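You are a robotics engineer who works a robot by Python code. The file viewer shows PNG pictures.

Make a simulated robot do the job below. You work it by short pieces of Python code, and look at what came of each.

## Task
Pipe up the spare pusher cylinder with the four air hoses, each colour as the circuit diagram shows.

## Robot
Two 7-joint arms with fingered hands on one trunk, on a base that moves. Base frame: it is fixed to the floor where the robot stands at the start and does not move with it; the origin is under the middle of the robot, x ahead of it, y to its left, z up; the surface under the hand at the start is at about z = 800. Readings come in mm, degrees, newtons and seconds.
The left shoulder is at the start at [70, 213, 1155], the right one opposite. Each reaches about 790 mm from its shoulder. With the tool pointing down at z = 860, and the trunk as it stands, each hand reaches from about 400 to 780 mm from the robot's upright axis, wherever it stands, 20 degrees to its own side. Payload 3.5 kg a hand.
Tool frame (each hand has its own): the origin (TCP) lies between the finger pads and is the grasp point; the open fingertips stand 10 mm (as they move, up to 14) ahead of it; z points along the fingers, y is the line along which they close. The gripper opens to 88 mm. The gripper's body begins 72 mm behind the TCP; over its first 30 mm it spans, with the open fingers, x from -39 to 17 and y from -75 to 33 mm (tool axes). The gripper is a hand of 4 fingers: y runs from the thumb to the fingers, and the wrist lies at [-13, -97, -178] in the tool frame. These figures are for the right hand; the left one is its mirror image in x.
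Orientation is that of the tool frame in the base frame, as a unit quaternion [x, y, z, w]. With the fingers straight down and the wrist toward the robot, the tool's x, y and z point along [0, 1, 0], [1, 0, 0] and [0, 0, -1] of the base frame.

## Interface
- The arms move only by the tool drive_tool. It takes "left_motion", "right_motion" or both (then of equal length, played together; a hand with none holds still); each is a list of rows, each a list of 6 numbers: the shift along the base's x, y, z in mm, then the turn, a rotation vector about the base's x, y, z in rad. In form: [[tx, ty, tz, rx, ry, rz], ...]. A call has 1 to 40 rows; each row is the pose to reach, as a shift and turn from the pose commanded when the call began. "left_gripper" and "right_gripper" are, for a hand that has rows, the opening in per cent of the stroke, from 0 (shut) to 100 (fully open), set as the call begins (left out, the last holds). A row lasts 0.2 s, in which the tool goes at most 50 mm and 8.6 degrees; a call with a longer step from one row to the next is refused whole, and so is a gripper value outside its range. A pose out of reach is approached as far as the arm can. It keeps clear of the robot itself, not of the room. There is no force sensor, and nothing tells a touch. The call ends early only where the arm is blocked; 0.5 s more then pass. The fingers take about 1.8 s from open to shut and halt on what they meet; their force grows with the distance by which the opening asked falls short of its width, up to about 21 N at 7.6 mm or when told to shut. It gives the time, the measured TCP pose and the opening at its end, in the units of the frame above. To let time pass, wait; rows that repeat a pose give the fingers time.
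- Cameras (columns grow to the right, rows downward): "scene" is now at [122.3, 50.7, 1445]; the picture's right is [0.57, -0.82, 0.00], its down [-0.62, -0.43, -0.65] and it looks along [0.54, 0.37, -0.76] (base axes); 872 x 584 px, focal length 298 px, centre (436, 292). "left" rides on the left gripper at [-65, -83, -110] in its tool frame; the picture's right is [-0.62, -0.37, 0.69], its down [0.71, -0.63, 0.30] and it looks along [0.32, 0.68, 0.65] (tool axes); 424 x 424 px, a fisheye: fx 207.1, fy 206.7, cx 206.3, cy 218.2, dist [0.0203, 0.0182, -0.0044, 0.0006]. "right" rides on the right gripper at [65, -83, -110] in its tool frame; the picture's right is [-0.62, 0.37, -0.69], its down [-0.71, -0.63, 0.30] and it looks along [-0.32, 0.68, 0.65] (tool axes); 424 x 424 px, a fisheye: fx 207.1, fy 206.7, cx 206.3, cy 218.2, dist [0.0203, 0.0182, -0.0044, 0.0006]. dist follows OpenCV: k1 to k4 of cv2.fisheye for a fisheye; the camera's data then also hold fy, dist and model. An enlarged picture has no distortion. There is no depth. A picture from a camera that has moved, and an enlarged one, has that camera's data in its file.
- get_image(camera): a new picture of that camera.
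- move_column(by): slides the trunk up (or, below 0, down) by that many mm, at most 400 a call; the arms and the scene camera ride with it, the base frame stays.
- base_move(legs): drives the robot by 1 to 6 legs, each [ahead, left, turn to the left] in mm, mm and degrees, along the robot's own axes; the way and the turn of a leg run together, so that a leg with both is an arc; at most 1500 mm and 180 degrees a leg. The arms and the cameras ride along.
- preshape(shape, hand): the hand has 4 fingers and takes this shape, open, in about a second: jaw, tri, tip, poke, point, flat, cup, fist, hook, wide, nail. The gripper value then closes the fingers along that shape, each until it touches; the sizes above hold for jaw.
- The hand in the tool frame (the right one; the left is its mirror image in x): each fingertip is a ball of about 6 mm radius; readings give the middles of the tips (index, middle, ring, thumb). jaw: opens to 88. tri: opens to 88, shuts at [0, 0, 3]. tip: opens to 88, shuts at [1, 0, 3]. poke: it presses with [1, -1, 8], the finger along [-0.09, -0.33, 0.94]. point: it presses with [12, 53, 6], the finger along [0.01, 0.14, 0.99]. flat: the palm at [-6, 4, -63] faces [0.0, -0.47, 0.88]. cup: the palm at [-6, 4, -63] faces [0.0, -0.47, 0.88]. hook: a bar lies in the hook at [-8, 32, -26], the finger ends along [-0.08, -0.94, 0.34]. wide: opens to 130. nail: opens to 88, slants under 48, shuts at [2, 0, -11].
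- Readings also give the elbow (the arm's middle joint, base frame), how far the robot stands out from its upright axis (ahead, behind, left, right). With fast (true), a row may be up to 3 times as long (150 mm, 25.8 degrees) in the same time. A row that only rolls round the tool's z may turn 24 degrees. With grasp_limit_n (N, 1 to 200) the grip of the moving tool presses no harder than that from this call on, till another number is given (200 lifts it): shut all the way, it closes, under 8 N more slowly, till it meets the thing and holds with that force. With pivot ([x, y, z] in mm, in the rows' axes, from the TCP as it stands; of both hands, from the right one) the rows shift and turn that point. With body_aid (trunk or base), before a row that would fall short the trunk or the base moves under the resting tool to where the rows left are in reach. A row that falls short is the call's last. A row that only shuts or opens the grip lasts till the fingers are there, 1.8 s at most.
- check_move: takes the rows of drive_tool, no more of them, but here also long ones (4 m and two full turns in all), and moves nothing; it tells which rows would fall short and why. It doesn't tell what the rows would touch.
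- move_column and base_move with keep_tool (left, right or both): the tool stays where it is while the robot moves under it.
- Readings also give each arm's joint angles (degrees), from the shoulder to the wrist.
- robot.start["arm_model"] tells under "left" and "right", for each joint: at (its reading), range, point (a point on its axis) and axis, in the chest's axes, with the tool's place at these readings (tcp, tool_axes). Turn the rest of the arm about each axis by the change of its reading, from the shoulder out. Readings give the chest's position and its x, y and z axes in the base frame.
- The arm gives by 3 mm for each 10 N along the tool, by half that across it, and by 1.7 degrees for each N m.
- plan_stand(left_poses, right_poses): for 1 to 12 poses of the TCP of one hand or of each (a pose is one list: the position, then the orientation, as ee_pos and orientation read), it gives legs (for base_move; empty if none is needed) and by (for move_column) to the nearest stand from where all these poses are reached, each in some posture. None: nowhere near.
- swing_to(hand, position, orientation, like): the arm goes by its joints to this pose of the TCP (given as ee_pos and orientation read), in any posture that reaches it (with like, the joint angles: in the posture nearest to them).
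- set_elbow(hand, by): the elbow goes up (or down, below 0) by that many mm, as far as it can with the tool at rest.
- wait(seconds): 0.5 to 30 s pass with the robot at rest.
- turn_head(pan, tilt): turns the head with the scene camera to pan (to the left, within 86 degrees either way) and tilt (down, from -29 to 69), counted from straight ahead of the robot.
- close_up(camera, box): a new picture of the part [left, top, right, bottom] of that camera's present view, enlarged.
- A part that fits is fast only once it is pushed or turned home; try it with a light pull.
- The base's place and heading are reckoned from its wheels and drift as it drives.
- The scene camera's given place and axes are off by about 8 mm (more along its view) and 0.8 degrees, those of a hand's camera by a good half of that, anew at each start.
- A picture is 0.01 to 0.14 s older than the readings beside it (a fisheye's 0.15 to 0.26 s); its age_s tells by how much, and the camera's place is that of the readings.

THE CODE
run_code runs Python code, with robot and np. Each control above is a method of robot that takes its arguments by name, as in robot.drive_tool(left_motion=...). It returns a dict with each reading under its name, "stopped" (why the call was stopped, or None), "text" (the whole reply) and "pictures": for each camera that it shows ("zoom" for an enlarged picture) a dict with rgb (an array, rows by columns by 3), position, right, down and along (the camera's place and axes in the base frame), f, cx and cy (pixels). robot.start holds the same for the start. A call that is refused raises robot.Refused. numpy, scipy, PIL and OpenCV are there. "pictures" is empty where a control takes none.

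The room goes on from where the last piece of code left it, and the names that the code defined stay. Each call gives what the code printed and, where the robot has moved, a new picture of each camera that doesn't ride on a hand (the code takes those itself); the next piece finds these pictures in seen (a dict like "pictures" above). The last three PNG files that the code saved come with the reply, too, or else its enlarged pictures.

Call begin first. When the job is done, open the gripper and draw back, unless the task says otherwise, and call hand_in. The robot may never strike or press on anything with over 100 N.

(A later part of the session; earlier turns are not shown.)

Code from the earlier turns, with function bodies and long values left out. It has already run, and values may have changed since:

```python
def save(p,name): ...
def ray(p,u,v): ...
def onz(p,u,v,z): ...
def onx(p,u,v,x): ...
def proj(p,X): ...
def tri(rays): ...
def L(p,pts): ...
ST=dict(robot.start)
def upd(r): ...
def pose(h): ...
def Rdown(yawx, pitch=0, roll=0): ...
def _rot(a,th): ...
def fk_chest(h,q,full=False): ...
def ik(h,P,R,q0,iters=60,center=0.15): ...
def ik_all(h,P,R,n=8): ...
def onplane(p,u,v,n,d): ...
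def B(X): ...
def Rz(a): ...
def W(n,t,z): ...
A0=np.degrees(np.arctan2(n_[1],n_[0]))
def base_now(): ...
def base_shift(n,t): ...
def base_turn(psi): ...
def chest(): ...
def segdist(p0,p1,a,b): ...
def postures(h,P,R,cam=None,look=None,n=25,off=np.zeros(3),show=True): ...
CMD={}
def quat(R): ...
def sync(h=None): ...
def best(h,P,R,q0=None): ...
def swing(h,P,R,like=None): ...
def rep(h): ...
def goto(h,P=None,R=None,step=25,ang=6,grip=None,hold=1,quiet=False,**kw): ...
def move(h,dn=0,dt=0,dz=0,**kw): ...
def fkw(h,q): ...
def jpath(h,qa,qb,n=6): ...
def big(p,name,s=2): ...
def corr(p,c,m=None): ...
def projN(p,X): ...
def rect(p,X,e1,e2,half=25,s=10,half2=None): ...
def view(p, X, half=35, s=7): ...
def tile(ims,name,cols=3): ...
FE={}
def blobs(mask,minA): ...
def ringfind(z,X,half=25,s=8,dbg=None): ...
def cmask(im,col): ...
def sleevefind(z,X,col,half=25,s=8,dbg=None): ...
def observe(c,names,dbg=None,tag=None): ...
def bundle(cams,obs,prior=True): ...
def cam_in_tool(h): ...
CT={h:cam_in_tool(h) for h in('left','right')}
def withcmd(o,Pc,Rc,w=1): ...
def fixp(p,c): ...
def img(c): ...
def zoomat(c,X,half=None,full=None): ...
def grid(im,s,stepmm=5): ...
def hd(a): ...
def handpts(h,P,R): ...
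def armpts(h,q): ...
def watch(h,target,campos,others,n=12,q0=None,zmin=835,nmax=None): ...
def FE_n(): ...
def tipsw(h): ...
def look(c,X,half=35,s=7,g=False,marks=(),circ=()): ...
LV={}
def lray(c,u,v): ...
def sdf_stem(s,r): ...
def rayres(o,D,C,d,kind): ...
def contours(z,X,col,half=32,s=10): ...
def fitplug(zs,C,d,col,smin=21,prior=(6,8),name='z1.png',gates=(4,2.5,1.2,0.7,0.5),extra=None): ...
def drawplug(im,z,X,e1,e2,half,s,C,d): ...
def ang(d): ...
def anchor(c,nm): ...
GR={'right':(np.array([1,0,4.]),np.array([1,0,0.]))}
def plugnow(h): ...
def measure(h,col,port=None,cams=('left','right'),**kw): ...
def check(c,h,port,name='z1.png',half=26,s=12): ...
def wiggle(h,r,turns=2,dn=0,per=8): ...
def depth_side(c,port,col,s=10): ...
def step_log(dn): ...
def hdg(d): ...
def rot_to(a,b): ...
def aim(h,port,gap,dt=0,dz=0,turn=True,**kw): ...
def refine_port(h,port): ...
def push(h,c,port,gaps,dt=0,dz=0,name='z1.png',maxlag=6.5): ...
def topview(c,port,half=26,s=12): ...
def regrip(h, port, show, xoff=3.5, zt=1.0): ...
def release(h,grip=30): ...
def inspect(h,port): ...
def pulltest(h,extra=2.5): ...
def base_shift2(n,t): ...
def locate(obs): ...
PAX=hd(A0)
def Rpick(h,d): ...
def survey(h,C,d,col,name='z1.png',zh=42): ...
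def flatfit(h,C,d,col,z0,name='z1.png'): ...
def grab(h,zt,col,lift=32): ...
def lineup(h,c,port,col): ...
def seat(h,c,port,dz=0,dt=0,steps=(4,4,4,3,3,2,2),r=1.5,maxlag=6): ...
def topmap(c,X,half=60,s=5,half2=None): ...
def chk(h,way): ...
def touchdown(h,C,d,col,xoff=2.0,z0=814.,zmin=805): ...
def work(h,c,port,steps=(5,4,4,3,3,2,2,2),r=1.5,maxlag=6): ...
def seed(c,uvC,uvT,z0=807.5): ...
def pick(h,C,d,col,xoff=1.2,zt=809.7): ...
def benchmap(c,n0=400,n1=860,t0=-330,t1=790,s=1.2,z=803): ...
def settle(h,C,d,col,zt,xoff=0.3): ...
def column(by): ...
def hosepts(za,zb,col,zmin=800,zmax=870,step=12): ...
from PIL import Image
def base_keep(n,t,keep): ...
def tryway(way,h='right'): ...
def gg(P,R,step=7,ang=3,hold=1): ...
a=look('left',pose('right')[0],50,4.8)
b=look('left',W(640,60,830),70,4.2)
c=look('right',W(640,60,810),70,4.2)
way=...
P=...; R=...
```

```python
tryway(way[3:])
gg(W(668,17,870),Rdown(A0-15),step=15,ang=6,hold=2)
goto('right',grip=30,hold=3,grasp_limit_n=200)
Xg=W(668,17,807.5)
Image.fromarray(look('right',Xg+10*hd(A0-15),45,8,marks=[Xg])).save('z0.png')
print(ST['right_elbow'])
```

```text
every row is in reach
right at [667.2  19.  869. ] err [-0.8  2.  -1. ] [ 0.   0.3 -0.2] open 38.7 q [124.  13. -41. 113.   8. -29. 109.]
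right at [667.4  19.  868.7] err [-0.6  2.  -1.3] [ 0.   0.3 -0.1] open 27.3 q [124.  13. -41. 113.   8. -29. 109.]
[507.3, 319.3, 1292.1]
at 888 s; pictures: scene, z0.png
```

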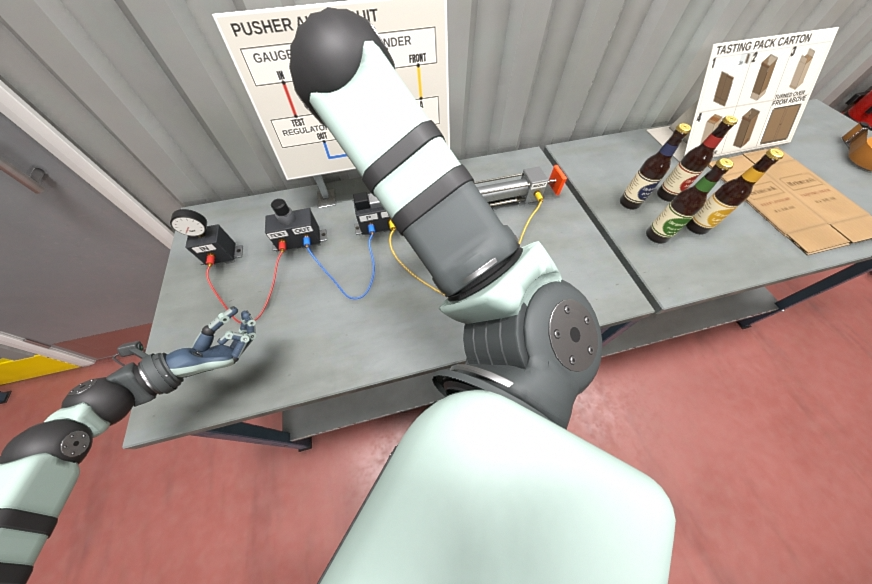

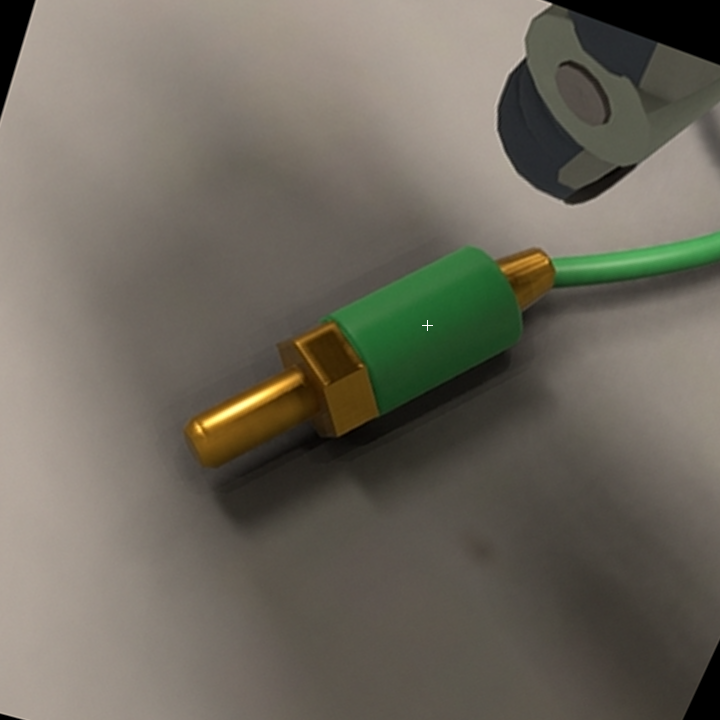

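```python
C,d=seed('right',(420,330),(196,443)); print(B(C),hdg(d)-A0)
C,d=flatfit('right',C,d,'g',807,name='z0.png'); print(B(C),hdg(d)-A0)
C,d=settle('right',C,d,'g',zt=809.0); rep('right'); print(B(C),hdg(d)-A0)
```

```text
[667.96  17.25 807.5 ] -16.118079395924703
[668.45  17.01 807.  ] -15.6759573797757
between fingers [0.4 0.1 3.3] [ 1.    0.01 -0.  ]
right at [667.5  20.2 810. ] err [-0.7  3.1  0. ] [0.  0.5 0.3] open 27.5 q [114.  18. -35. 107.   9. -26. 113.]
[668.5   16.88 806.7 ] -16.234396857435677
at 891 s; pictures: scene, z0.png, z1.png
```

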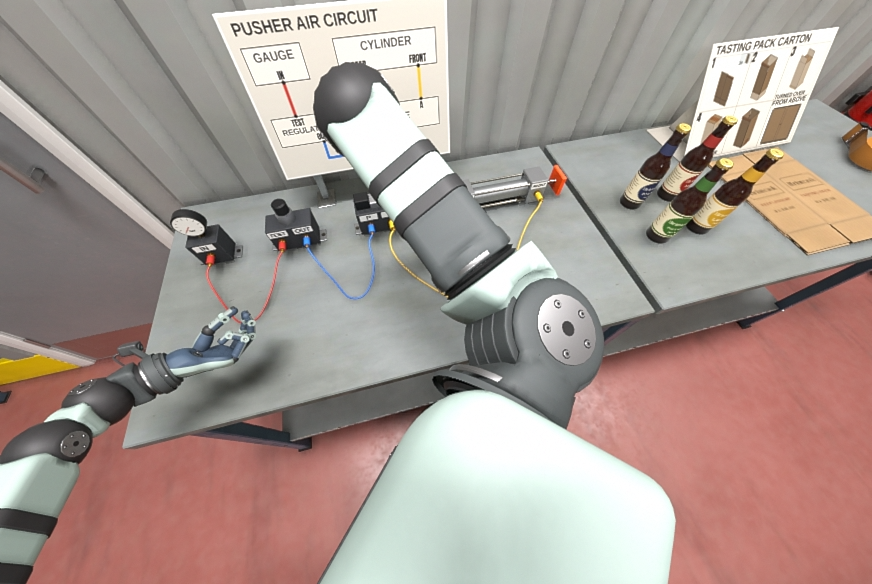

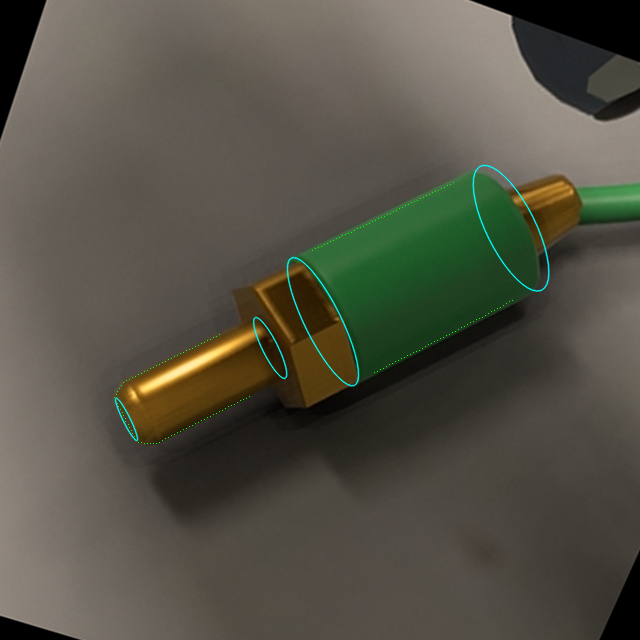

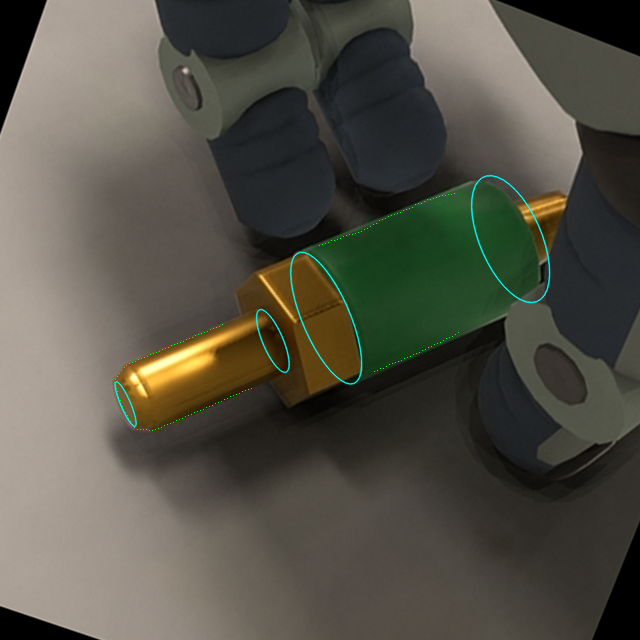

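```python
P=CMD['right'][0].copy(); P[2]=808.5; goto('right',P,step=2,hold=2)
grab('right',809.2,'g')
```

```text
right at [667.8  20.5 809.8] err [-0.4  3.4  1.3] [0.  0.3 0. ] open 27.5 q [114.  18. -35. 107.   9. -26. 113.]
[[8.3, 10.7, 3.1], [-7.0, 10.6, 3.1], [-22.0, -3.6, -55.0], [-0.4, -10.4, 1.9]]
right at [667.6  20.4 842. ] err [-0.5  3.3  0.5] [0.  0.3 0.2] open 9.2 q [120.  16. -38. 110.   9. -27. 111.]
[[8.3, 10.7, 3.1], [-5.2, 10.8, 1.3], [-22.0, -3.6, -55.0], [1.7, -11.1, 2.1]]
at 898 s; pictures: scene, z0.png
```

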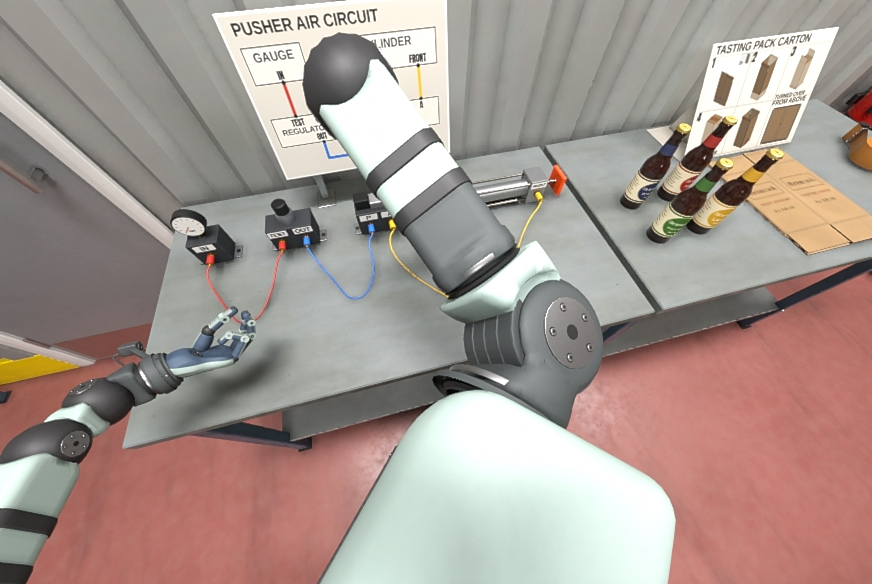

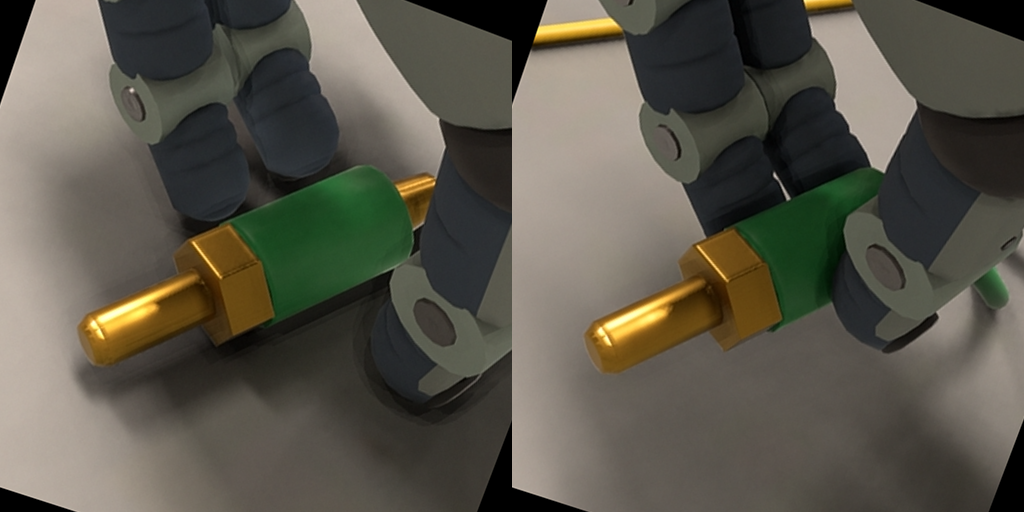

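```python
FE['REAR']=W(817,-8,839.8)
goto('right',FE['REAR']-105*PAX+[0,0,2.5],Rdown(A0),step=10,ang=4,hold=3)
Image.fromarray(look('right',FE['REAR'],45,7,marks=[FE['REAR']])).save('z0.png')
```

```text
right at [709.8  -6.  842. ] err [-2.2  2.  -0.3] [-0.2  0.2 -0.2] open 9.2 q [116.  17. -42. 106.   7. -19.  96.]
at 900 s; pictures: scene, z0.png
```

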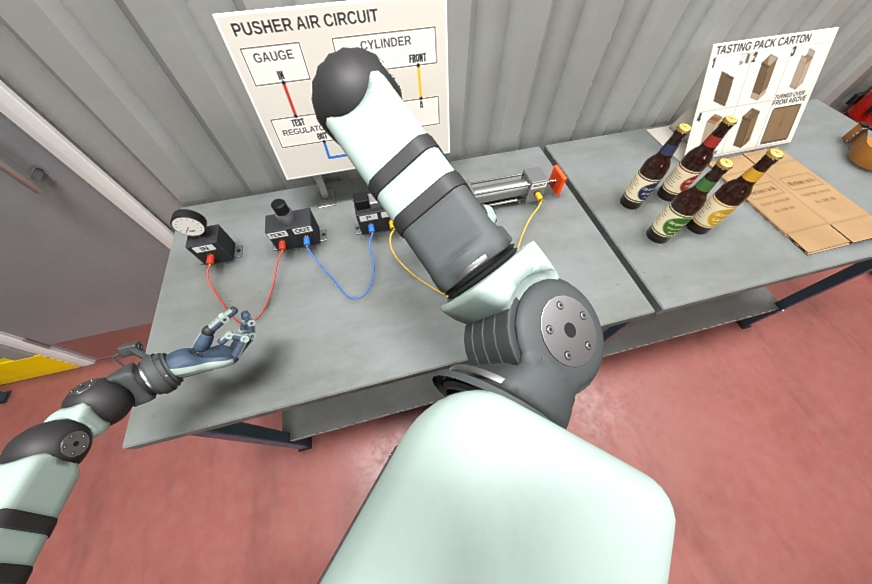

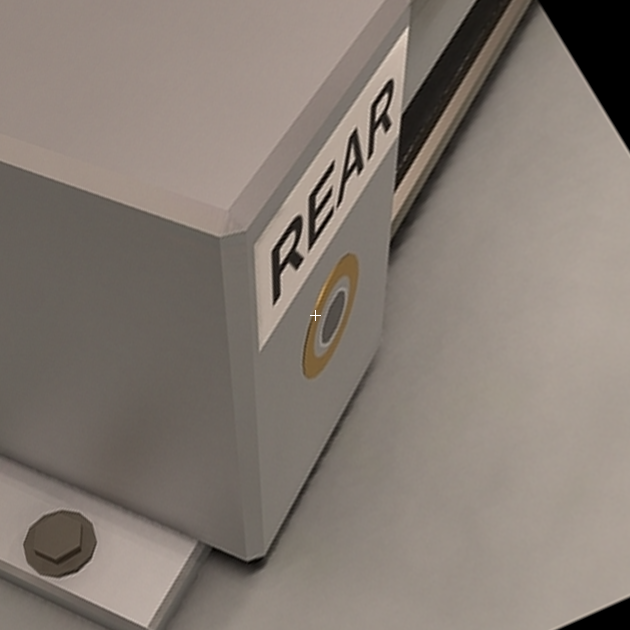

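```python
ql=np.array([60,-13,86,70,16,-18,88.]); Pl,Rl,pts_=fkw('left',ql); print(B(Pl), B(Pl+Rl@CT['left'][0]))
mine=armpts('left',ql); oth=armpts('right',np.array(ST['right_joints'])) if 'right_joints' in ST else None
if oth is None: print([k for k in ST])
else: print(min(np.linalg.norm(p-q)-r-s for p,r in mine for q,s in oth), min(p[2]-r for p,r in mine))
```

```text
[596.02 173.58 923.93] [584.29 325.26 915.63]
['stopped', 'text', 'time_s', 'left_ee_pos', 'left_orientation', 'left_opening', 'left_shape', 'left_fingertips', 'left_joint angles', 'left_elbow', 'right_ee_pos', 'right_orientation', 'right_opening', 'right_shape', 'right_fingertips', 'right_joint angles', 'right_elbow', 'trunk travel left (down, up)', 'robot x, y, heading', 'stands out', 'chest position', 'chest axes', 'head pan, tilt', 'pictures', 'arm_model', "right joints allow a turn about the tool's z of", "left joints allow a turn about the tool's z of", 'right hand out of reach, approached as far as the arm can']
at 900 s; pictures: none, as the robot has not moved
```

```python
oth=armpts('right',np.array(ST['right_joint angles']))
cl=min(np.linalg.norm(p-q)-r-s for p,r in mine for q,s in oth); print('clear',cl,'low',min(p[2]-r for p,r in mine))
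chk('left',[(Pl,Rl)])
if cl>25:
    goto('left',Pl,Rl,step=20,ang=5,hold=2)
OBS=[]; dbg=[]
P0=CMD['right'][0].copy()
observe('right',['REAR'],dbg,0)
for k,dd in enumerate([(-15,-85,10),(-35,-40,45)]):
    goto('right',P0+W(*dd),step=15,hold=3,quiet=True); observe('right',['REAR'],dbg,k+1)
goto('right',P0,step=15,hold=3)
locate(OBS); tile(dbg,'z0.png',3)
Image.fromarray(look('left',FE['REAR']-50*PAX,80,4,marks=[FE['REAR']])).save('z1.png')
```

```text
clear 98.9237189251019 low 851.4954899968179
every row is in reach
left at [595.5 174.4 925.4] err [-0.5  0.8  1.5] [ 0.  -0.3  0.1] open 6.1 q [ 64. -13.  80.  71.   8. -19.  94.]
right at [710.9  -5.8 840.8] err [-1.1  2.2 -1.5] [-0.2  0.2 -0.2] open 8.7 q [116.  16. -43. 106.   5. -19.  97.]
REAR [814.65  -7.81 841.11] [0.2 0.2]
at 909 s; pictures: scene, z0.png, z1.png
```

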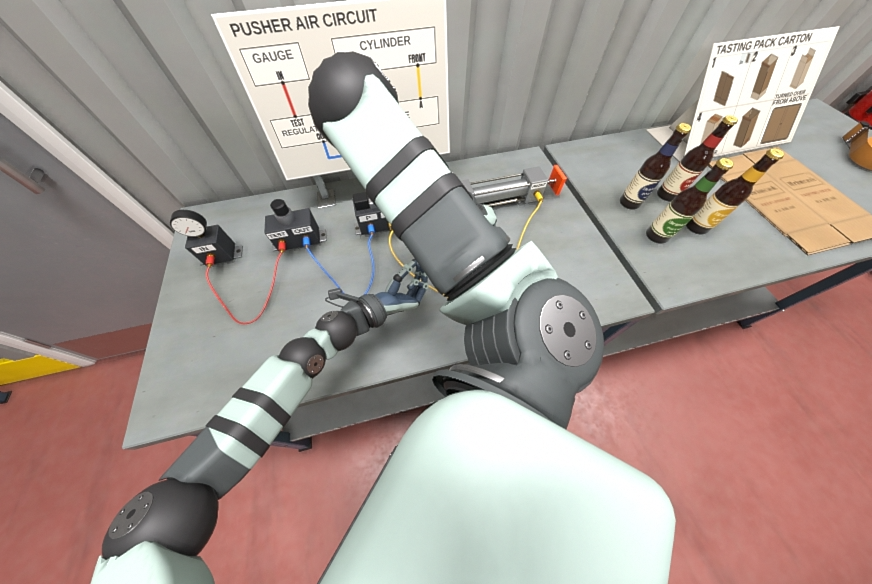

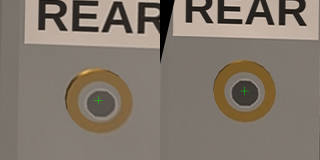

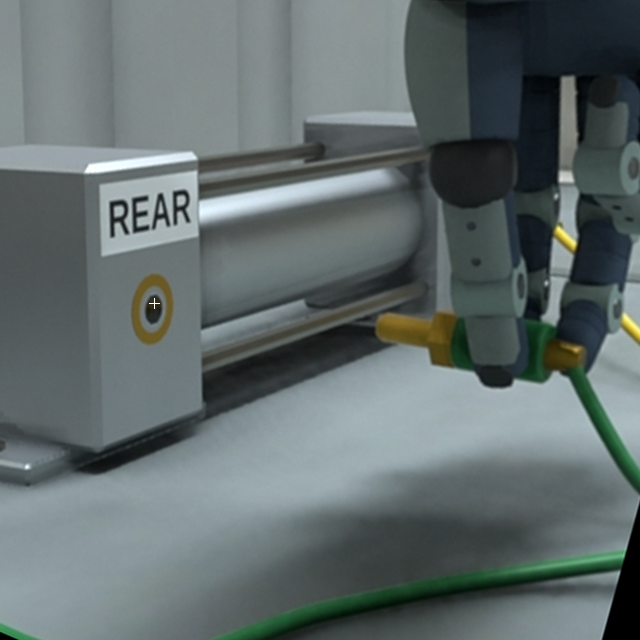

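```python
for o in OBS:
    oo,dd=ray(o['p'],*o['uv']); print(B(oo+dd*(839.8-oo[2])/dd[2]))
oo,dd=ray(OBS[1]['p'],*OBS[1]['uv']); FE['REAR']=oo+dd*(839.8-oo[2])/dd[2]
a=look('right',FE['REAR'],16,18,marks=[FE['REAR']]); b=look('left',FE['REAR'],16,18,marks=[FE['REAR']]); tile([a,b],'z1.png')
GR['right']=(np.array([0.,-0.5,2.5]),np.array([1.,0,0]))
anchor('left','REAR')
measure('right','g','REAR',cams=('left','right'),name='z0.png'); print(ST['right_fingertips'])
```

```text
[814.93  -8.75 839.8 ]
[815.42  -8.28 839.8 ]
anchor left REAR [ 0.    0.11 -0.59]
in hand [3.93 0.96 2.37] [ 1.    0.03 -0.04] dir (np.float64(-1.7), np.float64(2.5)) tip-port [-66.34  -1.67   1.58]
[[6.5, 11.9, 4.9], [-8.9, 9.3, 2.9], [-22.0, -3.6, -55.0], [2.4, -9.2, 1.5]]
at 909 s; pictures: z1.png, z0.png
```

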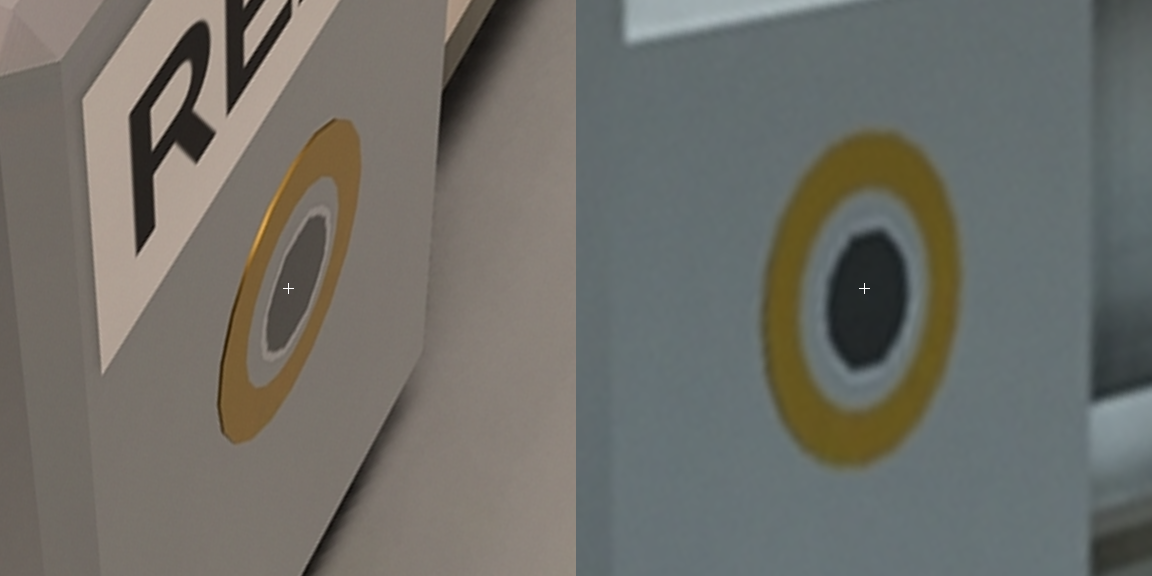

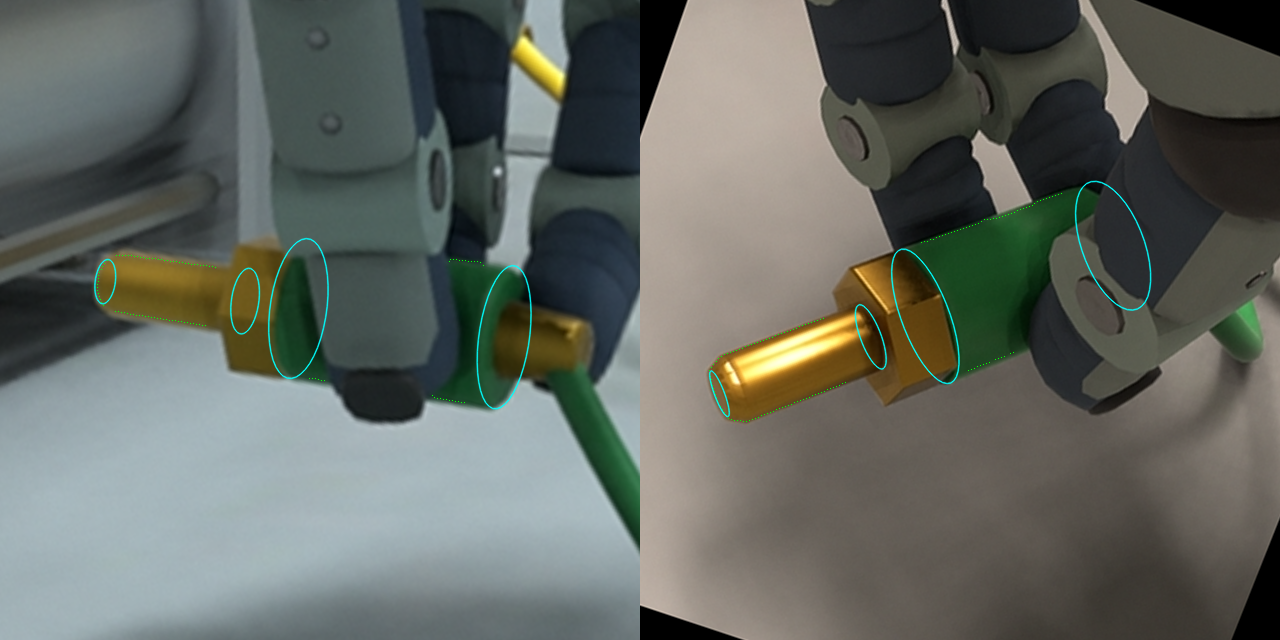

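```python
P=CMD['right'][0].copy(); P[2]=815; P-=W(12,0,0); goto('right',P,step=8,hold=0,quiet=True); P[2]=809.5; goto('right',P,step=3,hold=2)
goto('right',grip=16,hold=3,quiet=True); goto('right',grip=29,hold=4)
move('right',dz=1,hold=2)
C,d=plugnow('right')
Image.fromarray(look('right',C+10*d,45,8,marks=[C])).save('z0.png')
```

```text
right at [699.1  -7.1 810.6] err [-0.9  0.9  1.1] [-0.2  0.2 -0.2] open 8.7 q [111.  18. -40. 106.   6. -16. 100.]
right at [699.2  -7.6 810.1] err [-0.8  0.4  0.6] [-0.2  0.2 -0.2] open 26.0 q [111.  18. -40. 106.   6. -16. 100.]
right at [699.4  -7.4 810.9] err [-0.6  0.6  0.4] [-0.1  0.2 -0.2] open 24.0 q [111.  18. -40. 106.   6. -16. 100.]
at 915 s; pictures: scene, z0.png
```

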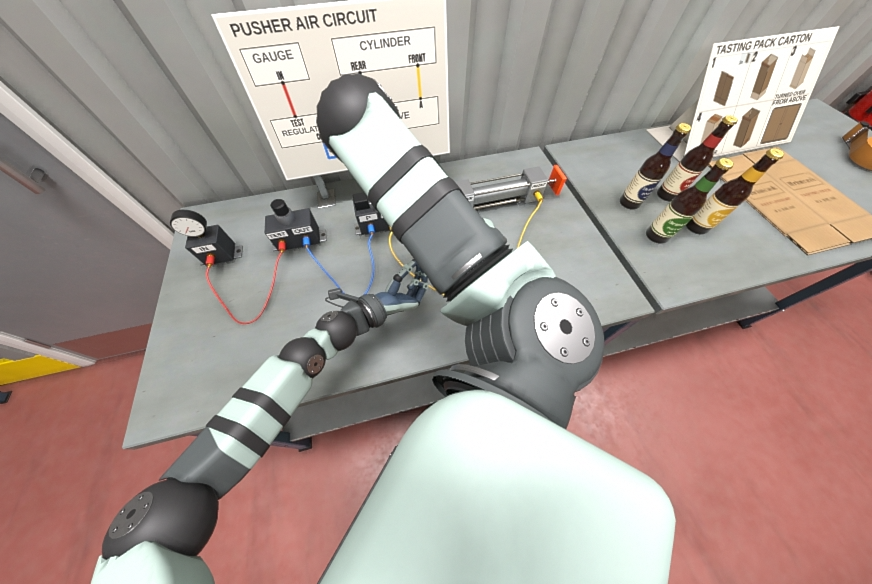

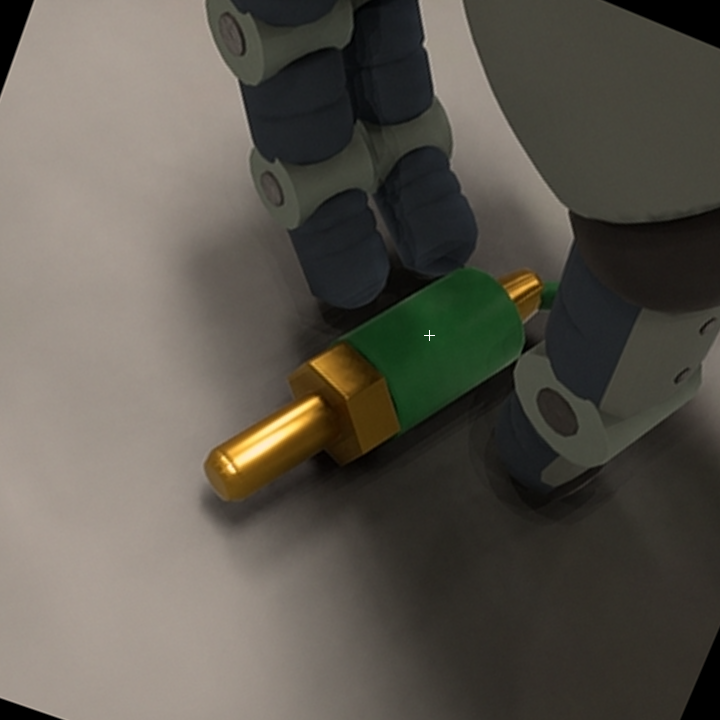

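```python
C,d=seed('right',(435,348),(217,478),807); C,d=flatfit('right',C,d,'g',806.7,name='z0.png'); print(B(C),hdg(d)-A0)
xo=-1.2
for it in range(3):
    goto('right',np.r_[(C-xo*d)[:2],810.5],Rpick('right',d),step=2,ang=2,hold=3,quiet=True)
    C,d=flatfit('right',C,d,'g',806.7,name='z1.png'); P,R=CMD['right']; loc=R.T@(C-P); print(loc.round(1),(R.T@d).round(3))
    if abs(loc[0]-xo)<0.7 and abs(loc[1])<1.2 and abs((R.T@d)[1])<0.05: break
rep('right')
```

```text
[704.35  -7.99 806.7 ] 9.703156716797995
[-1.2  0.   3.8] [ 1.    0.01 -0.  ]
right at [703.8  -6.1 810.2] err [-1.7  1.7 -0.3] [-0.4  0.2 -0. ] open 25.2 q [111.  17. -41. 108.   5.  -8.  93.]
at 917 s; pictures: scene, z0.png, z1.png
```

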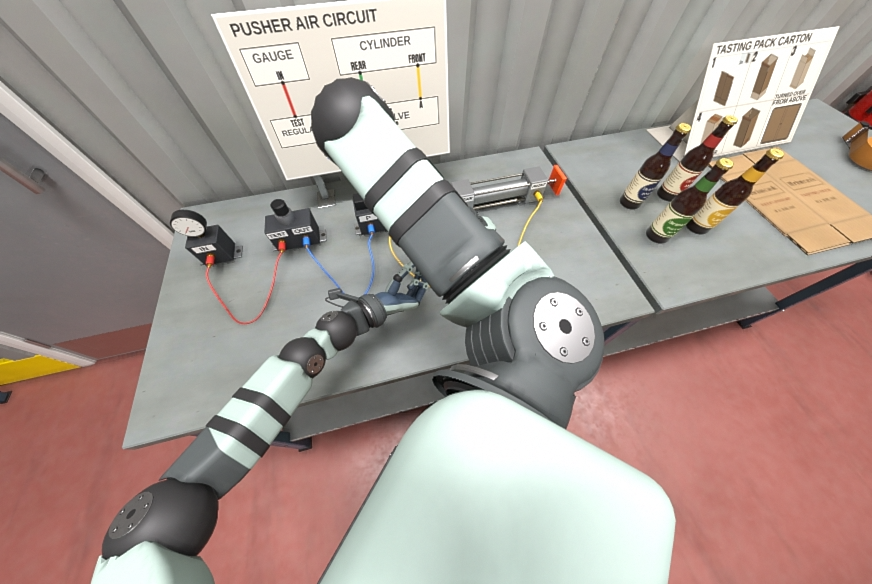

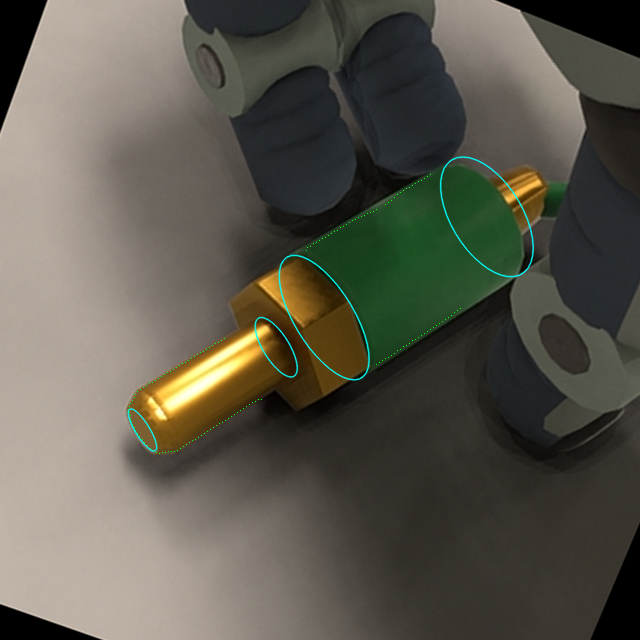

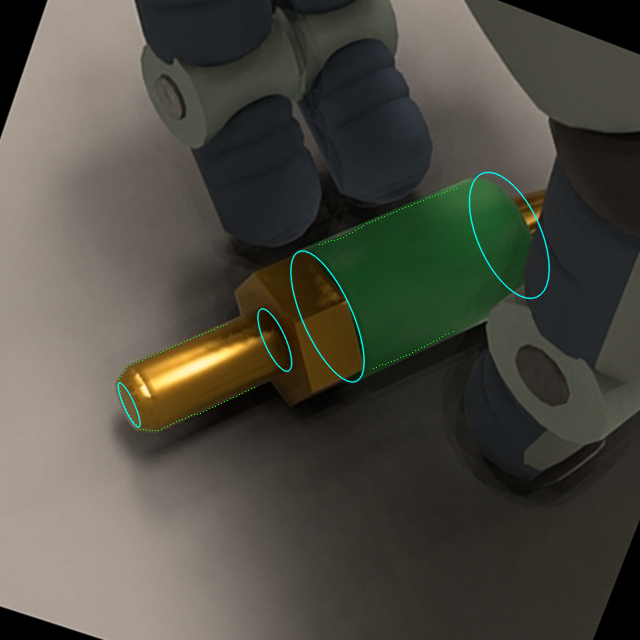

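```python
P=CMD['right'][0].copy(); P[2]=808.5; goto('right',P,step=2,hold=2,quiet=True)
grab('right',809.2,'g')
GR['right']=(np.array([-0.5,0.,2.5]),np.array([1.,0,0]))
aim('right','REAR',45,step=10,ang=4,hold=3)
measure('right','g','REAR',cams=('left','right'),name='z1.png'); print(ST['right_fingertips'])
```

```text
[[6.2, 10.0, 3.5], [-6.3, 10.3, 2.7], [-21.1, -4.9, -53.5], [-0.6, -10.9, 3.4]]
right at [705.1  -7.3 842.3] err [-0.4  0.4  0.8] [-0.4  0.1 -0. ] open 5.4 q [116.  15. -44. 112.   4. -10.  90.]
[[6.2, 10.0, 3.5], [-6.3, 10.3, 2.7], [-21.5, -4.9, -55.4], [-0.6, -10.9, 3.4]]
right at [735.7  -5.7 840.2] err [-2.   2.6 -2.1] [-0.4  0.1  0.1] open 4.6 q [115.  18. -43. 100.   6. -23.  96.]
in hand [-0.12 -3.08  1.82] [ 1.    0.03 -0.02] dir (np.float64(-1.6), np.float64(1.2)) tip-port [-44.64   2.13   1.36]
[[7.5, 8.4, 3.1], [-3.9, 8.7, 3.2], [-21.4, -3.3, -55.2], [0.6, -11.8, 3.9]]
at 925 s; pictures: scene, z0.png, z1.png
```

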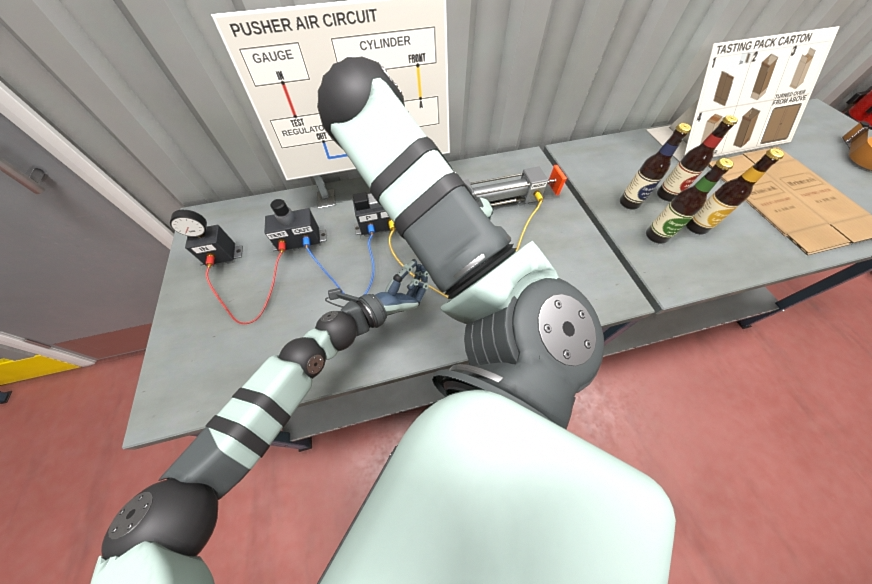

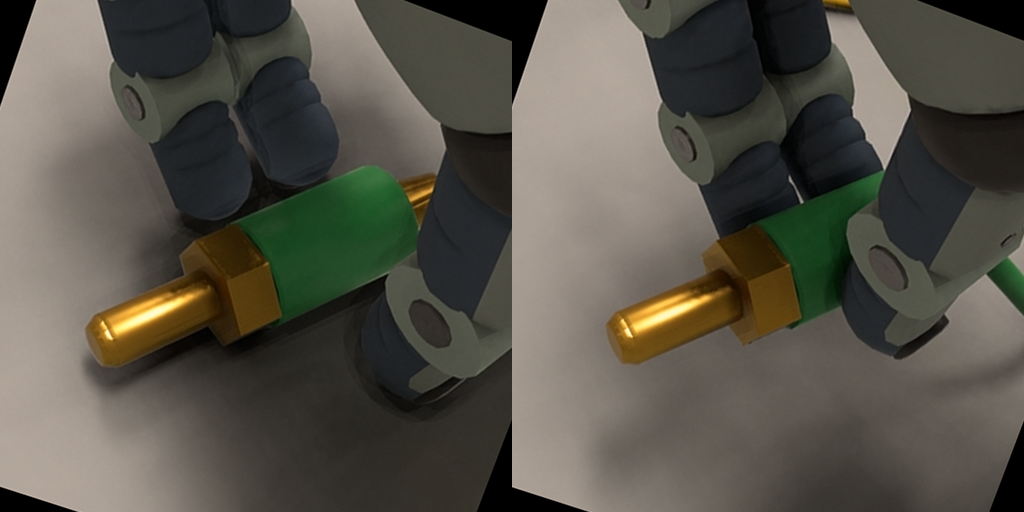

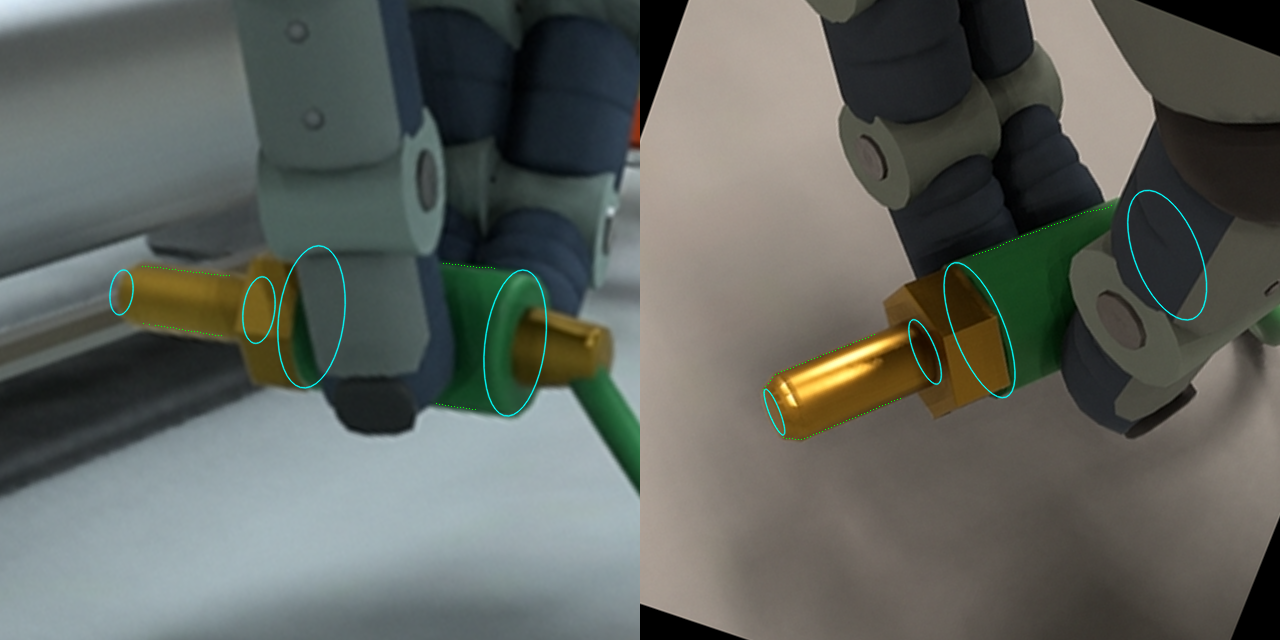

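```python
aim('right','REAR',22,step=10,hold=3)
anchor('left','REAR'); measure('right','g','REAR',cams=('left','right'),name='z0.png')
aim('right','REAR',3,step=6,hold=3); check('left','right','REAR')
```

```text
right at [758.3 -10.6 841. ] err [-2.1  0.8 -0.6] [-0.   0.1 -0.2] open 6.5 q [113.  20. -43.  93.   5. -27.  93.]
anchor left REAR [ 0.   -0.4   0.23]
in hand [-0.38 -1.11  3.47] [ 0.99  0.11 -0.02] dir (np.float64(-4.7), np.float64(-0.3)) tip-port [-22.34  -4.71  -1.8 ]
right at [778.2  -7.5 842.7] err [-1.6  1.9 -0.6] [-0.2  0.5  0.1] open 4.6 q [112.  21. -44.  90.   4. -27.  90.]
at 927 s; pictures: scene, z0.png, z1.png
```

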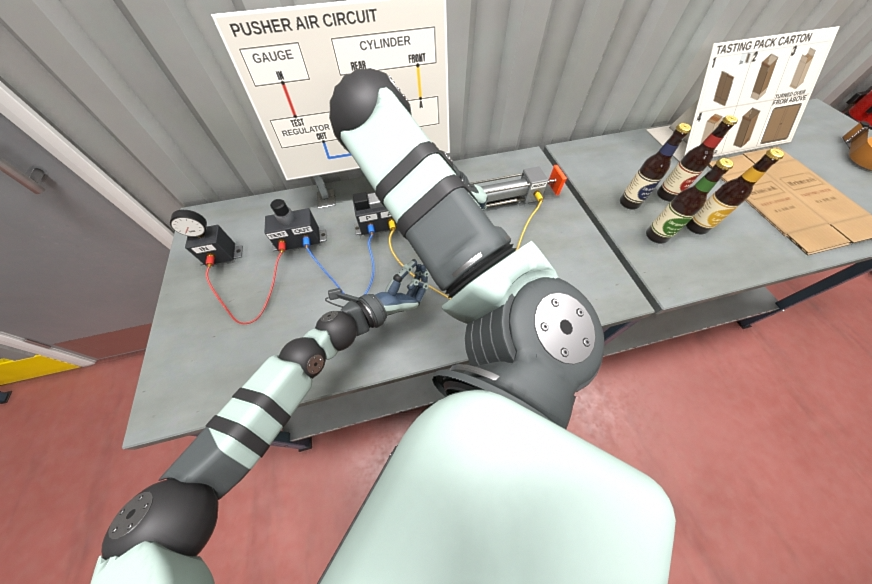

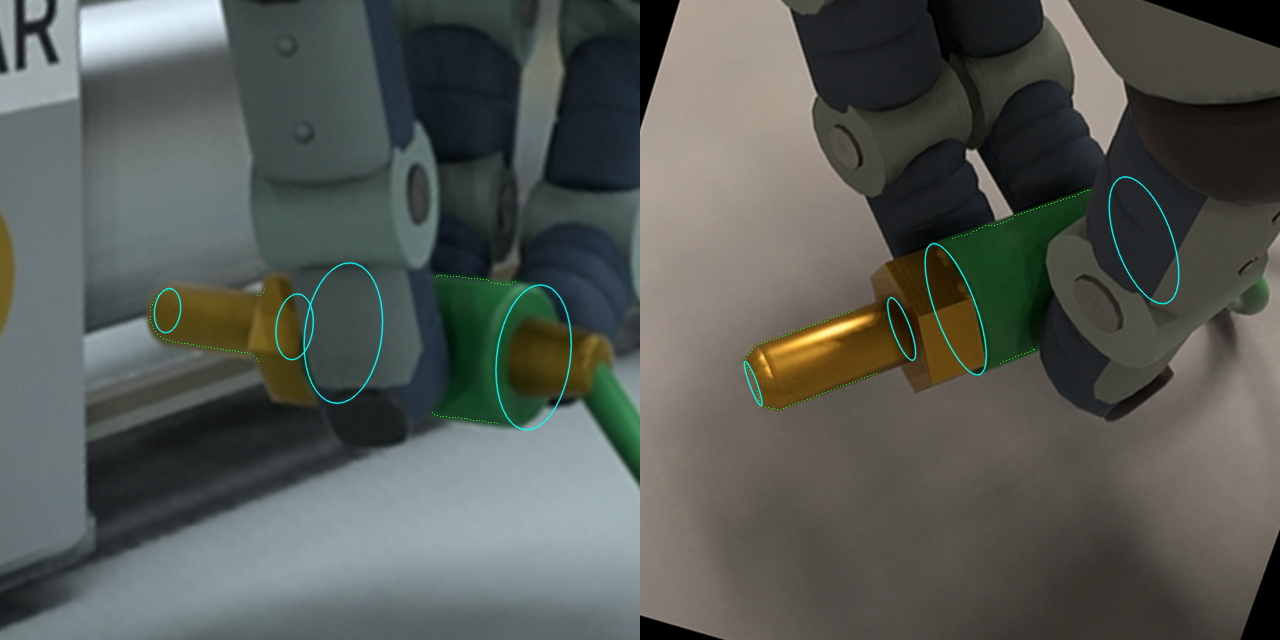

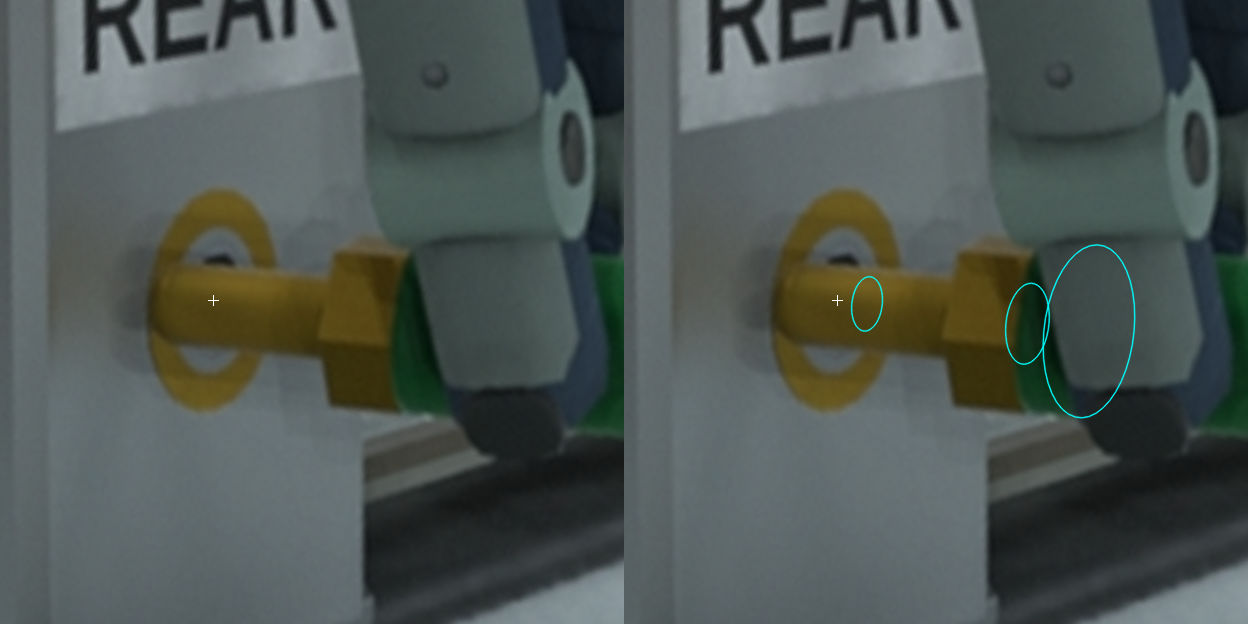

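```python
GR['right']=(np.array([-0.3,-2.3,2.2]),np.array([1,0.03,-0.02])/np.linalg.norm([1,0.03,-0.02]))
aim('right','REAR',12,step=5,ang=3,hold=4)
C,d=plugnow('right'); ims=[]
for c in ('left','right'):
    X=C+22*d; im=look(c,X,32,10,marks=[FE['REAR']]); L_=LV[c]; drawplug(im,L_['z'],X,L_['e1'],L_['e2'],32,10,C,d); ims.append(im)
tile(ims,'z0.png')
```

```text
right at [769.8 -10.1 841.2] err [-0.8  0.4 -0.8] [-0.   0.3  0.2] open 4.6 q [111.  20. -44.  90.   3. -29.  94.]
at 929 s; pictures: scene, z0.png
```

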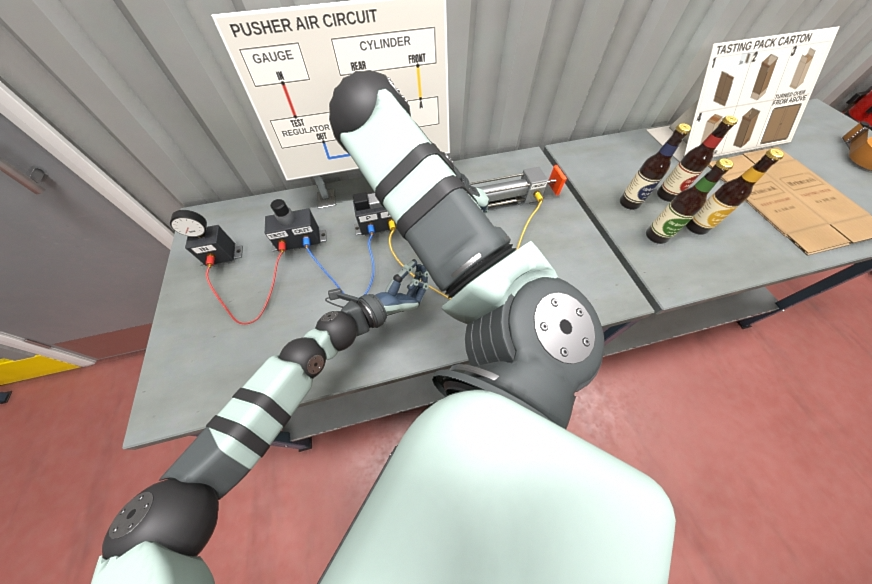

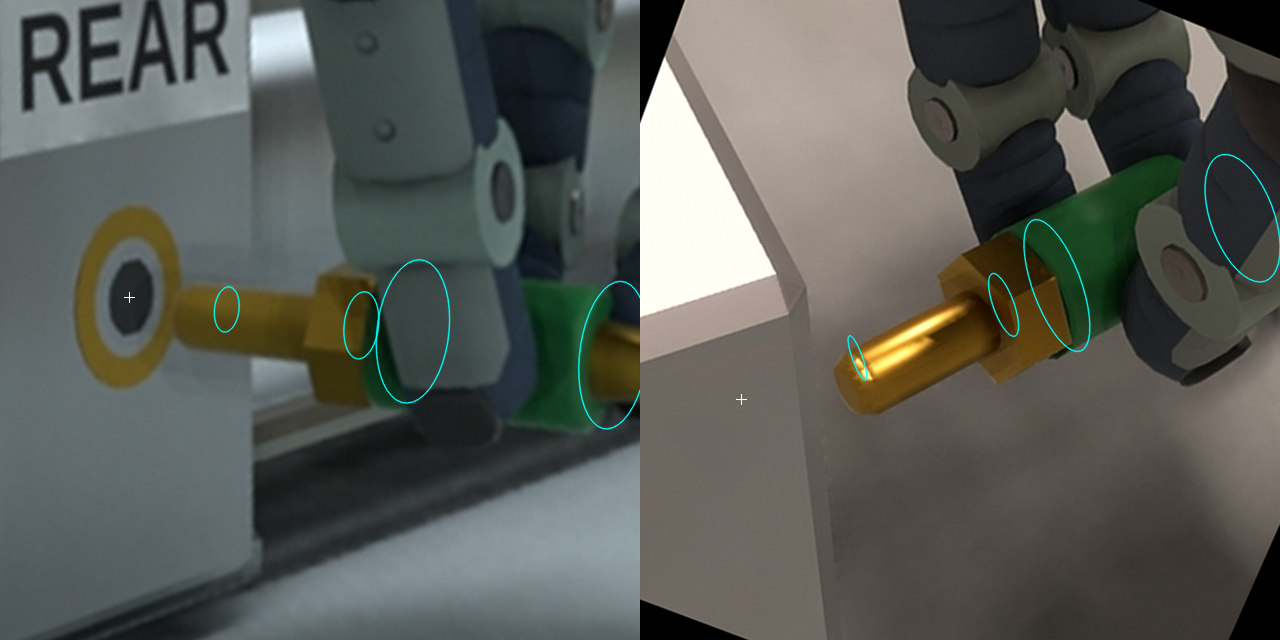

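```python
GR['right']=(np.array([2.3,-0.5,2.2]),np.array([1,-0.06,0.0])/np.linalg.norm([1,-0.06,0.0]))
measure('right','g','REAR',cams=('left','right'),name='z0.png'); print(ST['right_fingertips'])
```

```text
in hand [2.45 0.14 3.35] [ 0.99 -0.13 -0.04] dir (np.float64(9.2), np.float64(1.4)) tip-port [-9.64  2.98 -0.39]
[[8.3, 10.4, 4.4], [-8.1, 9.0, 3.7], [-21.4, -3.3, -55.2], [0.8, -9.8, 3.1]]
at 929 s; pictures: z0.png
```

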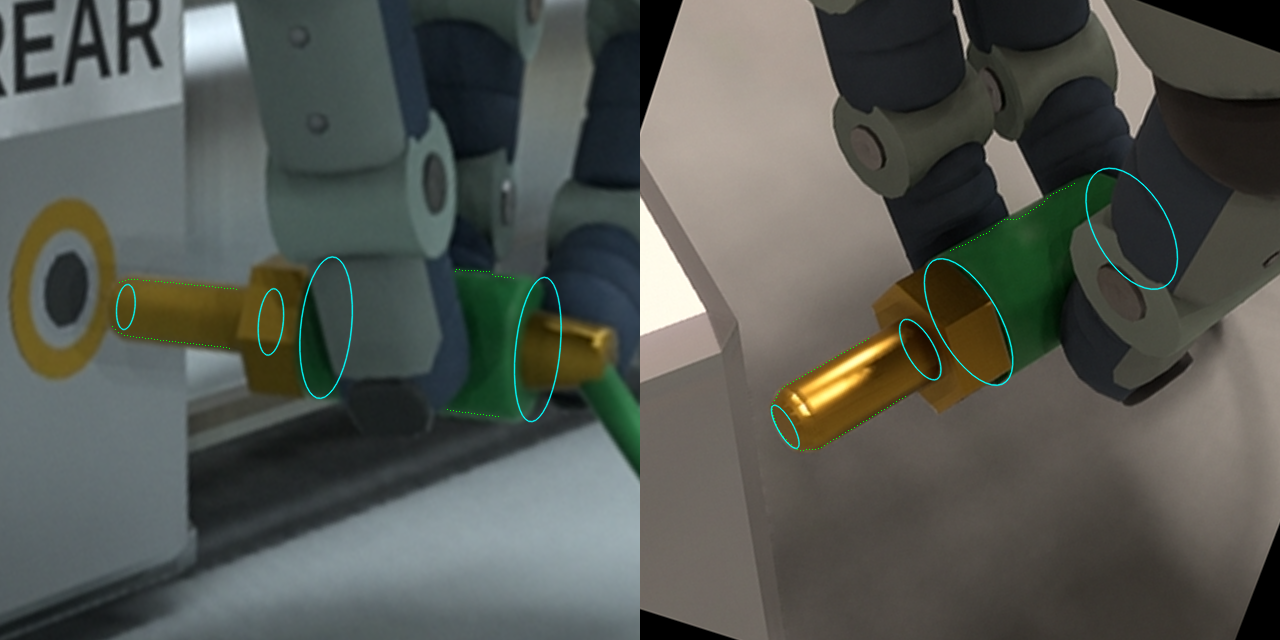

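```python
aim('right','REAR',10,step=3,ang=3,hold=4)
measure('right','g','REAR',cams=('left','right'),name='z0.png'); print(ST['right_fingertips'])
```

```text
right at [767.9  -6.1 841.9] err [-2.1  1.7 -1.4] [0.2 0.1 0. ] open 4.6 q [111.  23. -42.  85.   5. -39.  99.]
in hand [ 6.59 -0.29  3.92] [ 0.99 -0.13 -0.04] dir (np.float64(-0.2), np.float64(-0.2)) tip-port [-5.86 -0.21 -0.85]
[[8.3, 10.4, 4.4], [-8.1, 9.0, 3.7], [-21.4, -3.3, -55.2], [0.8, -9.8, 3.1]]
at 930 s; pictures: scene, z0.png
```

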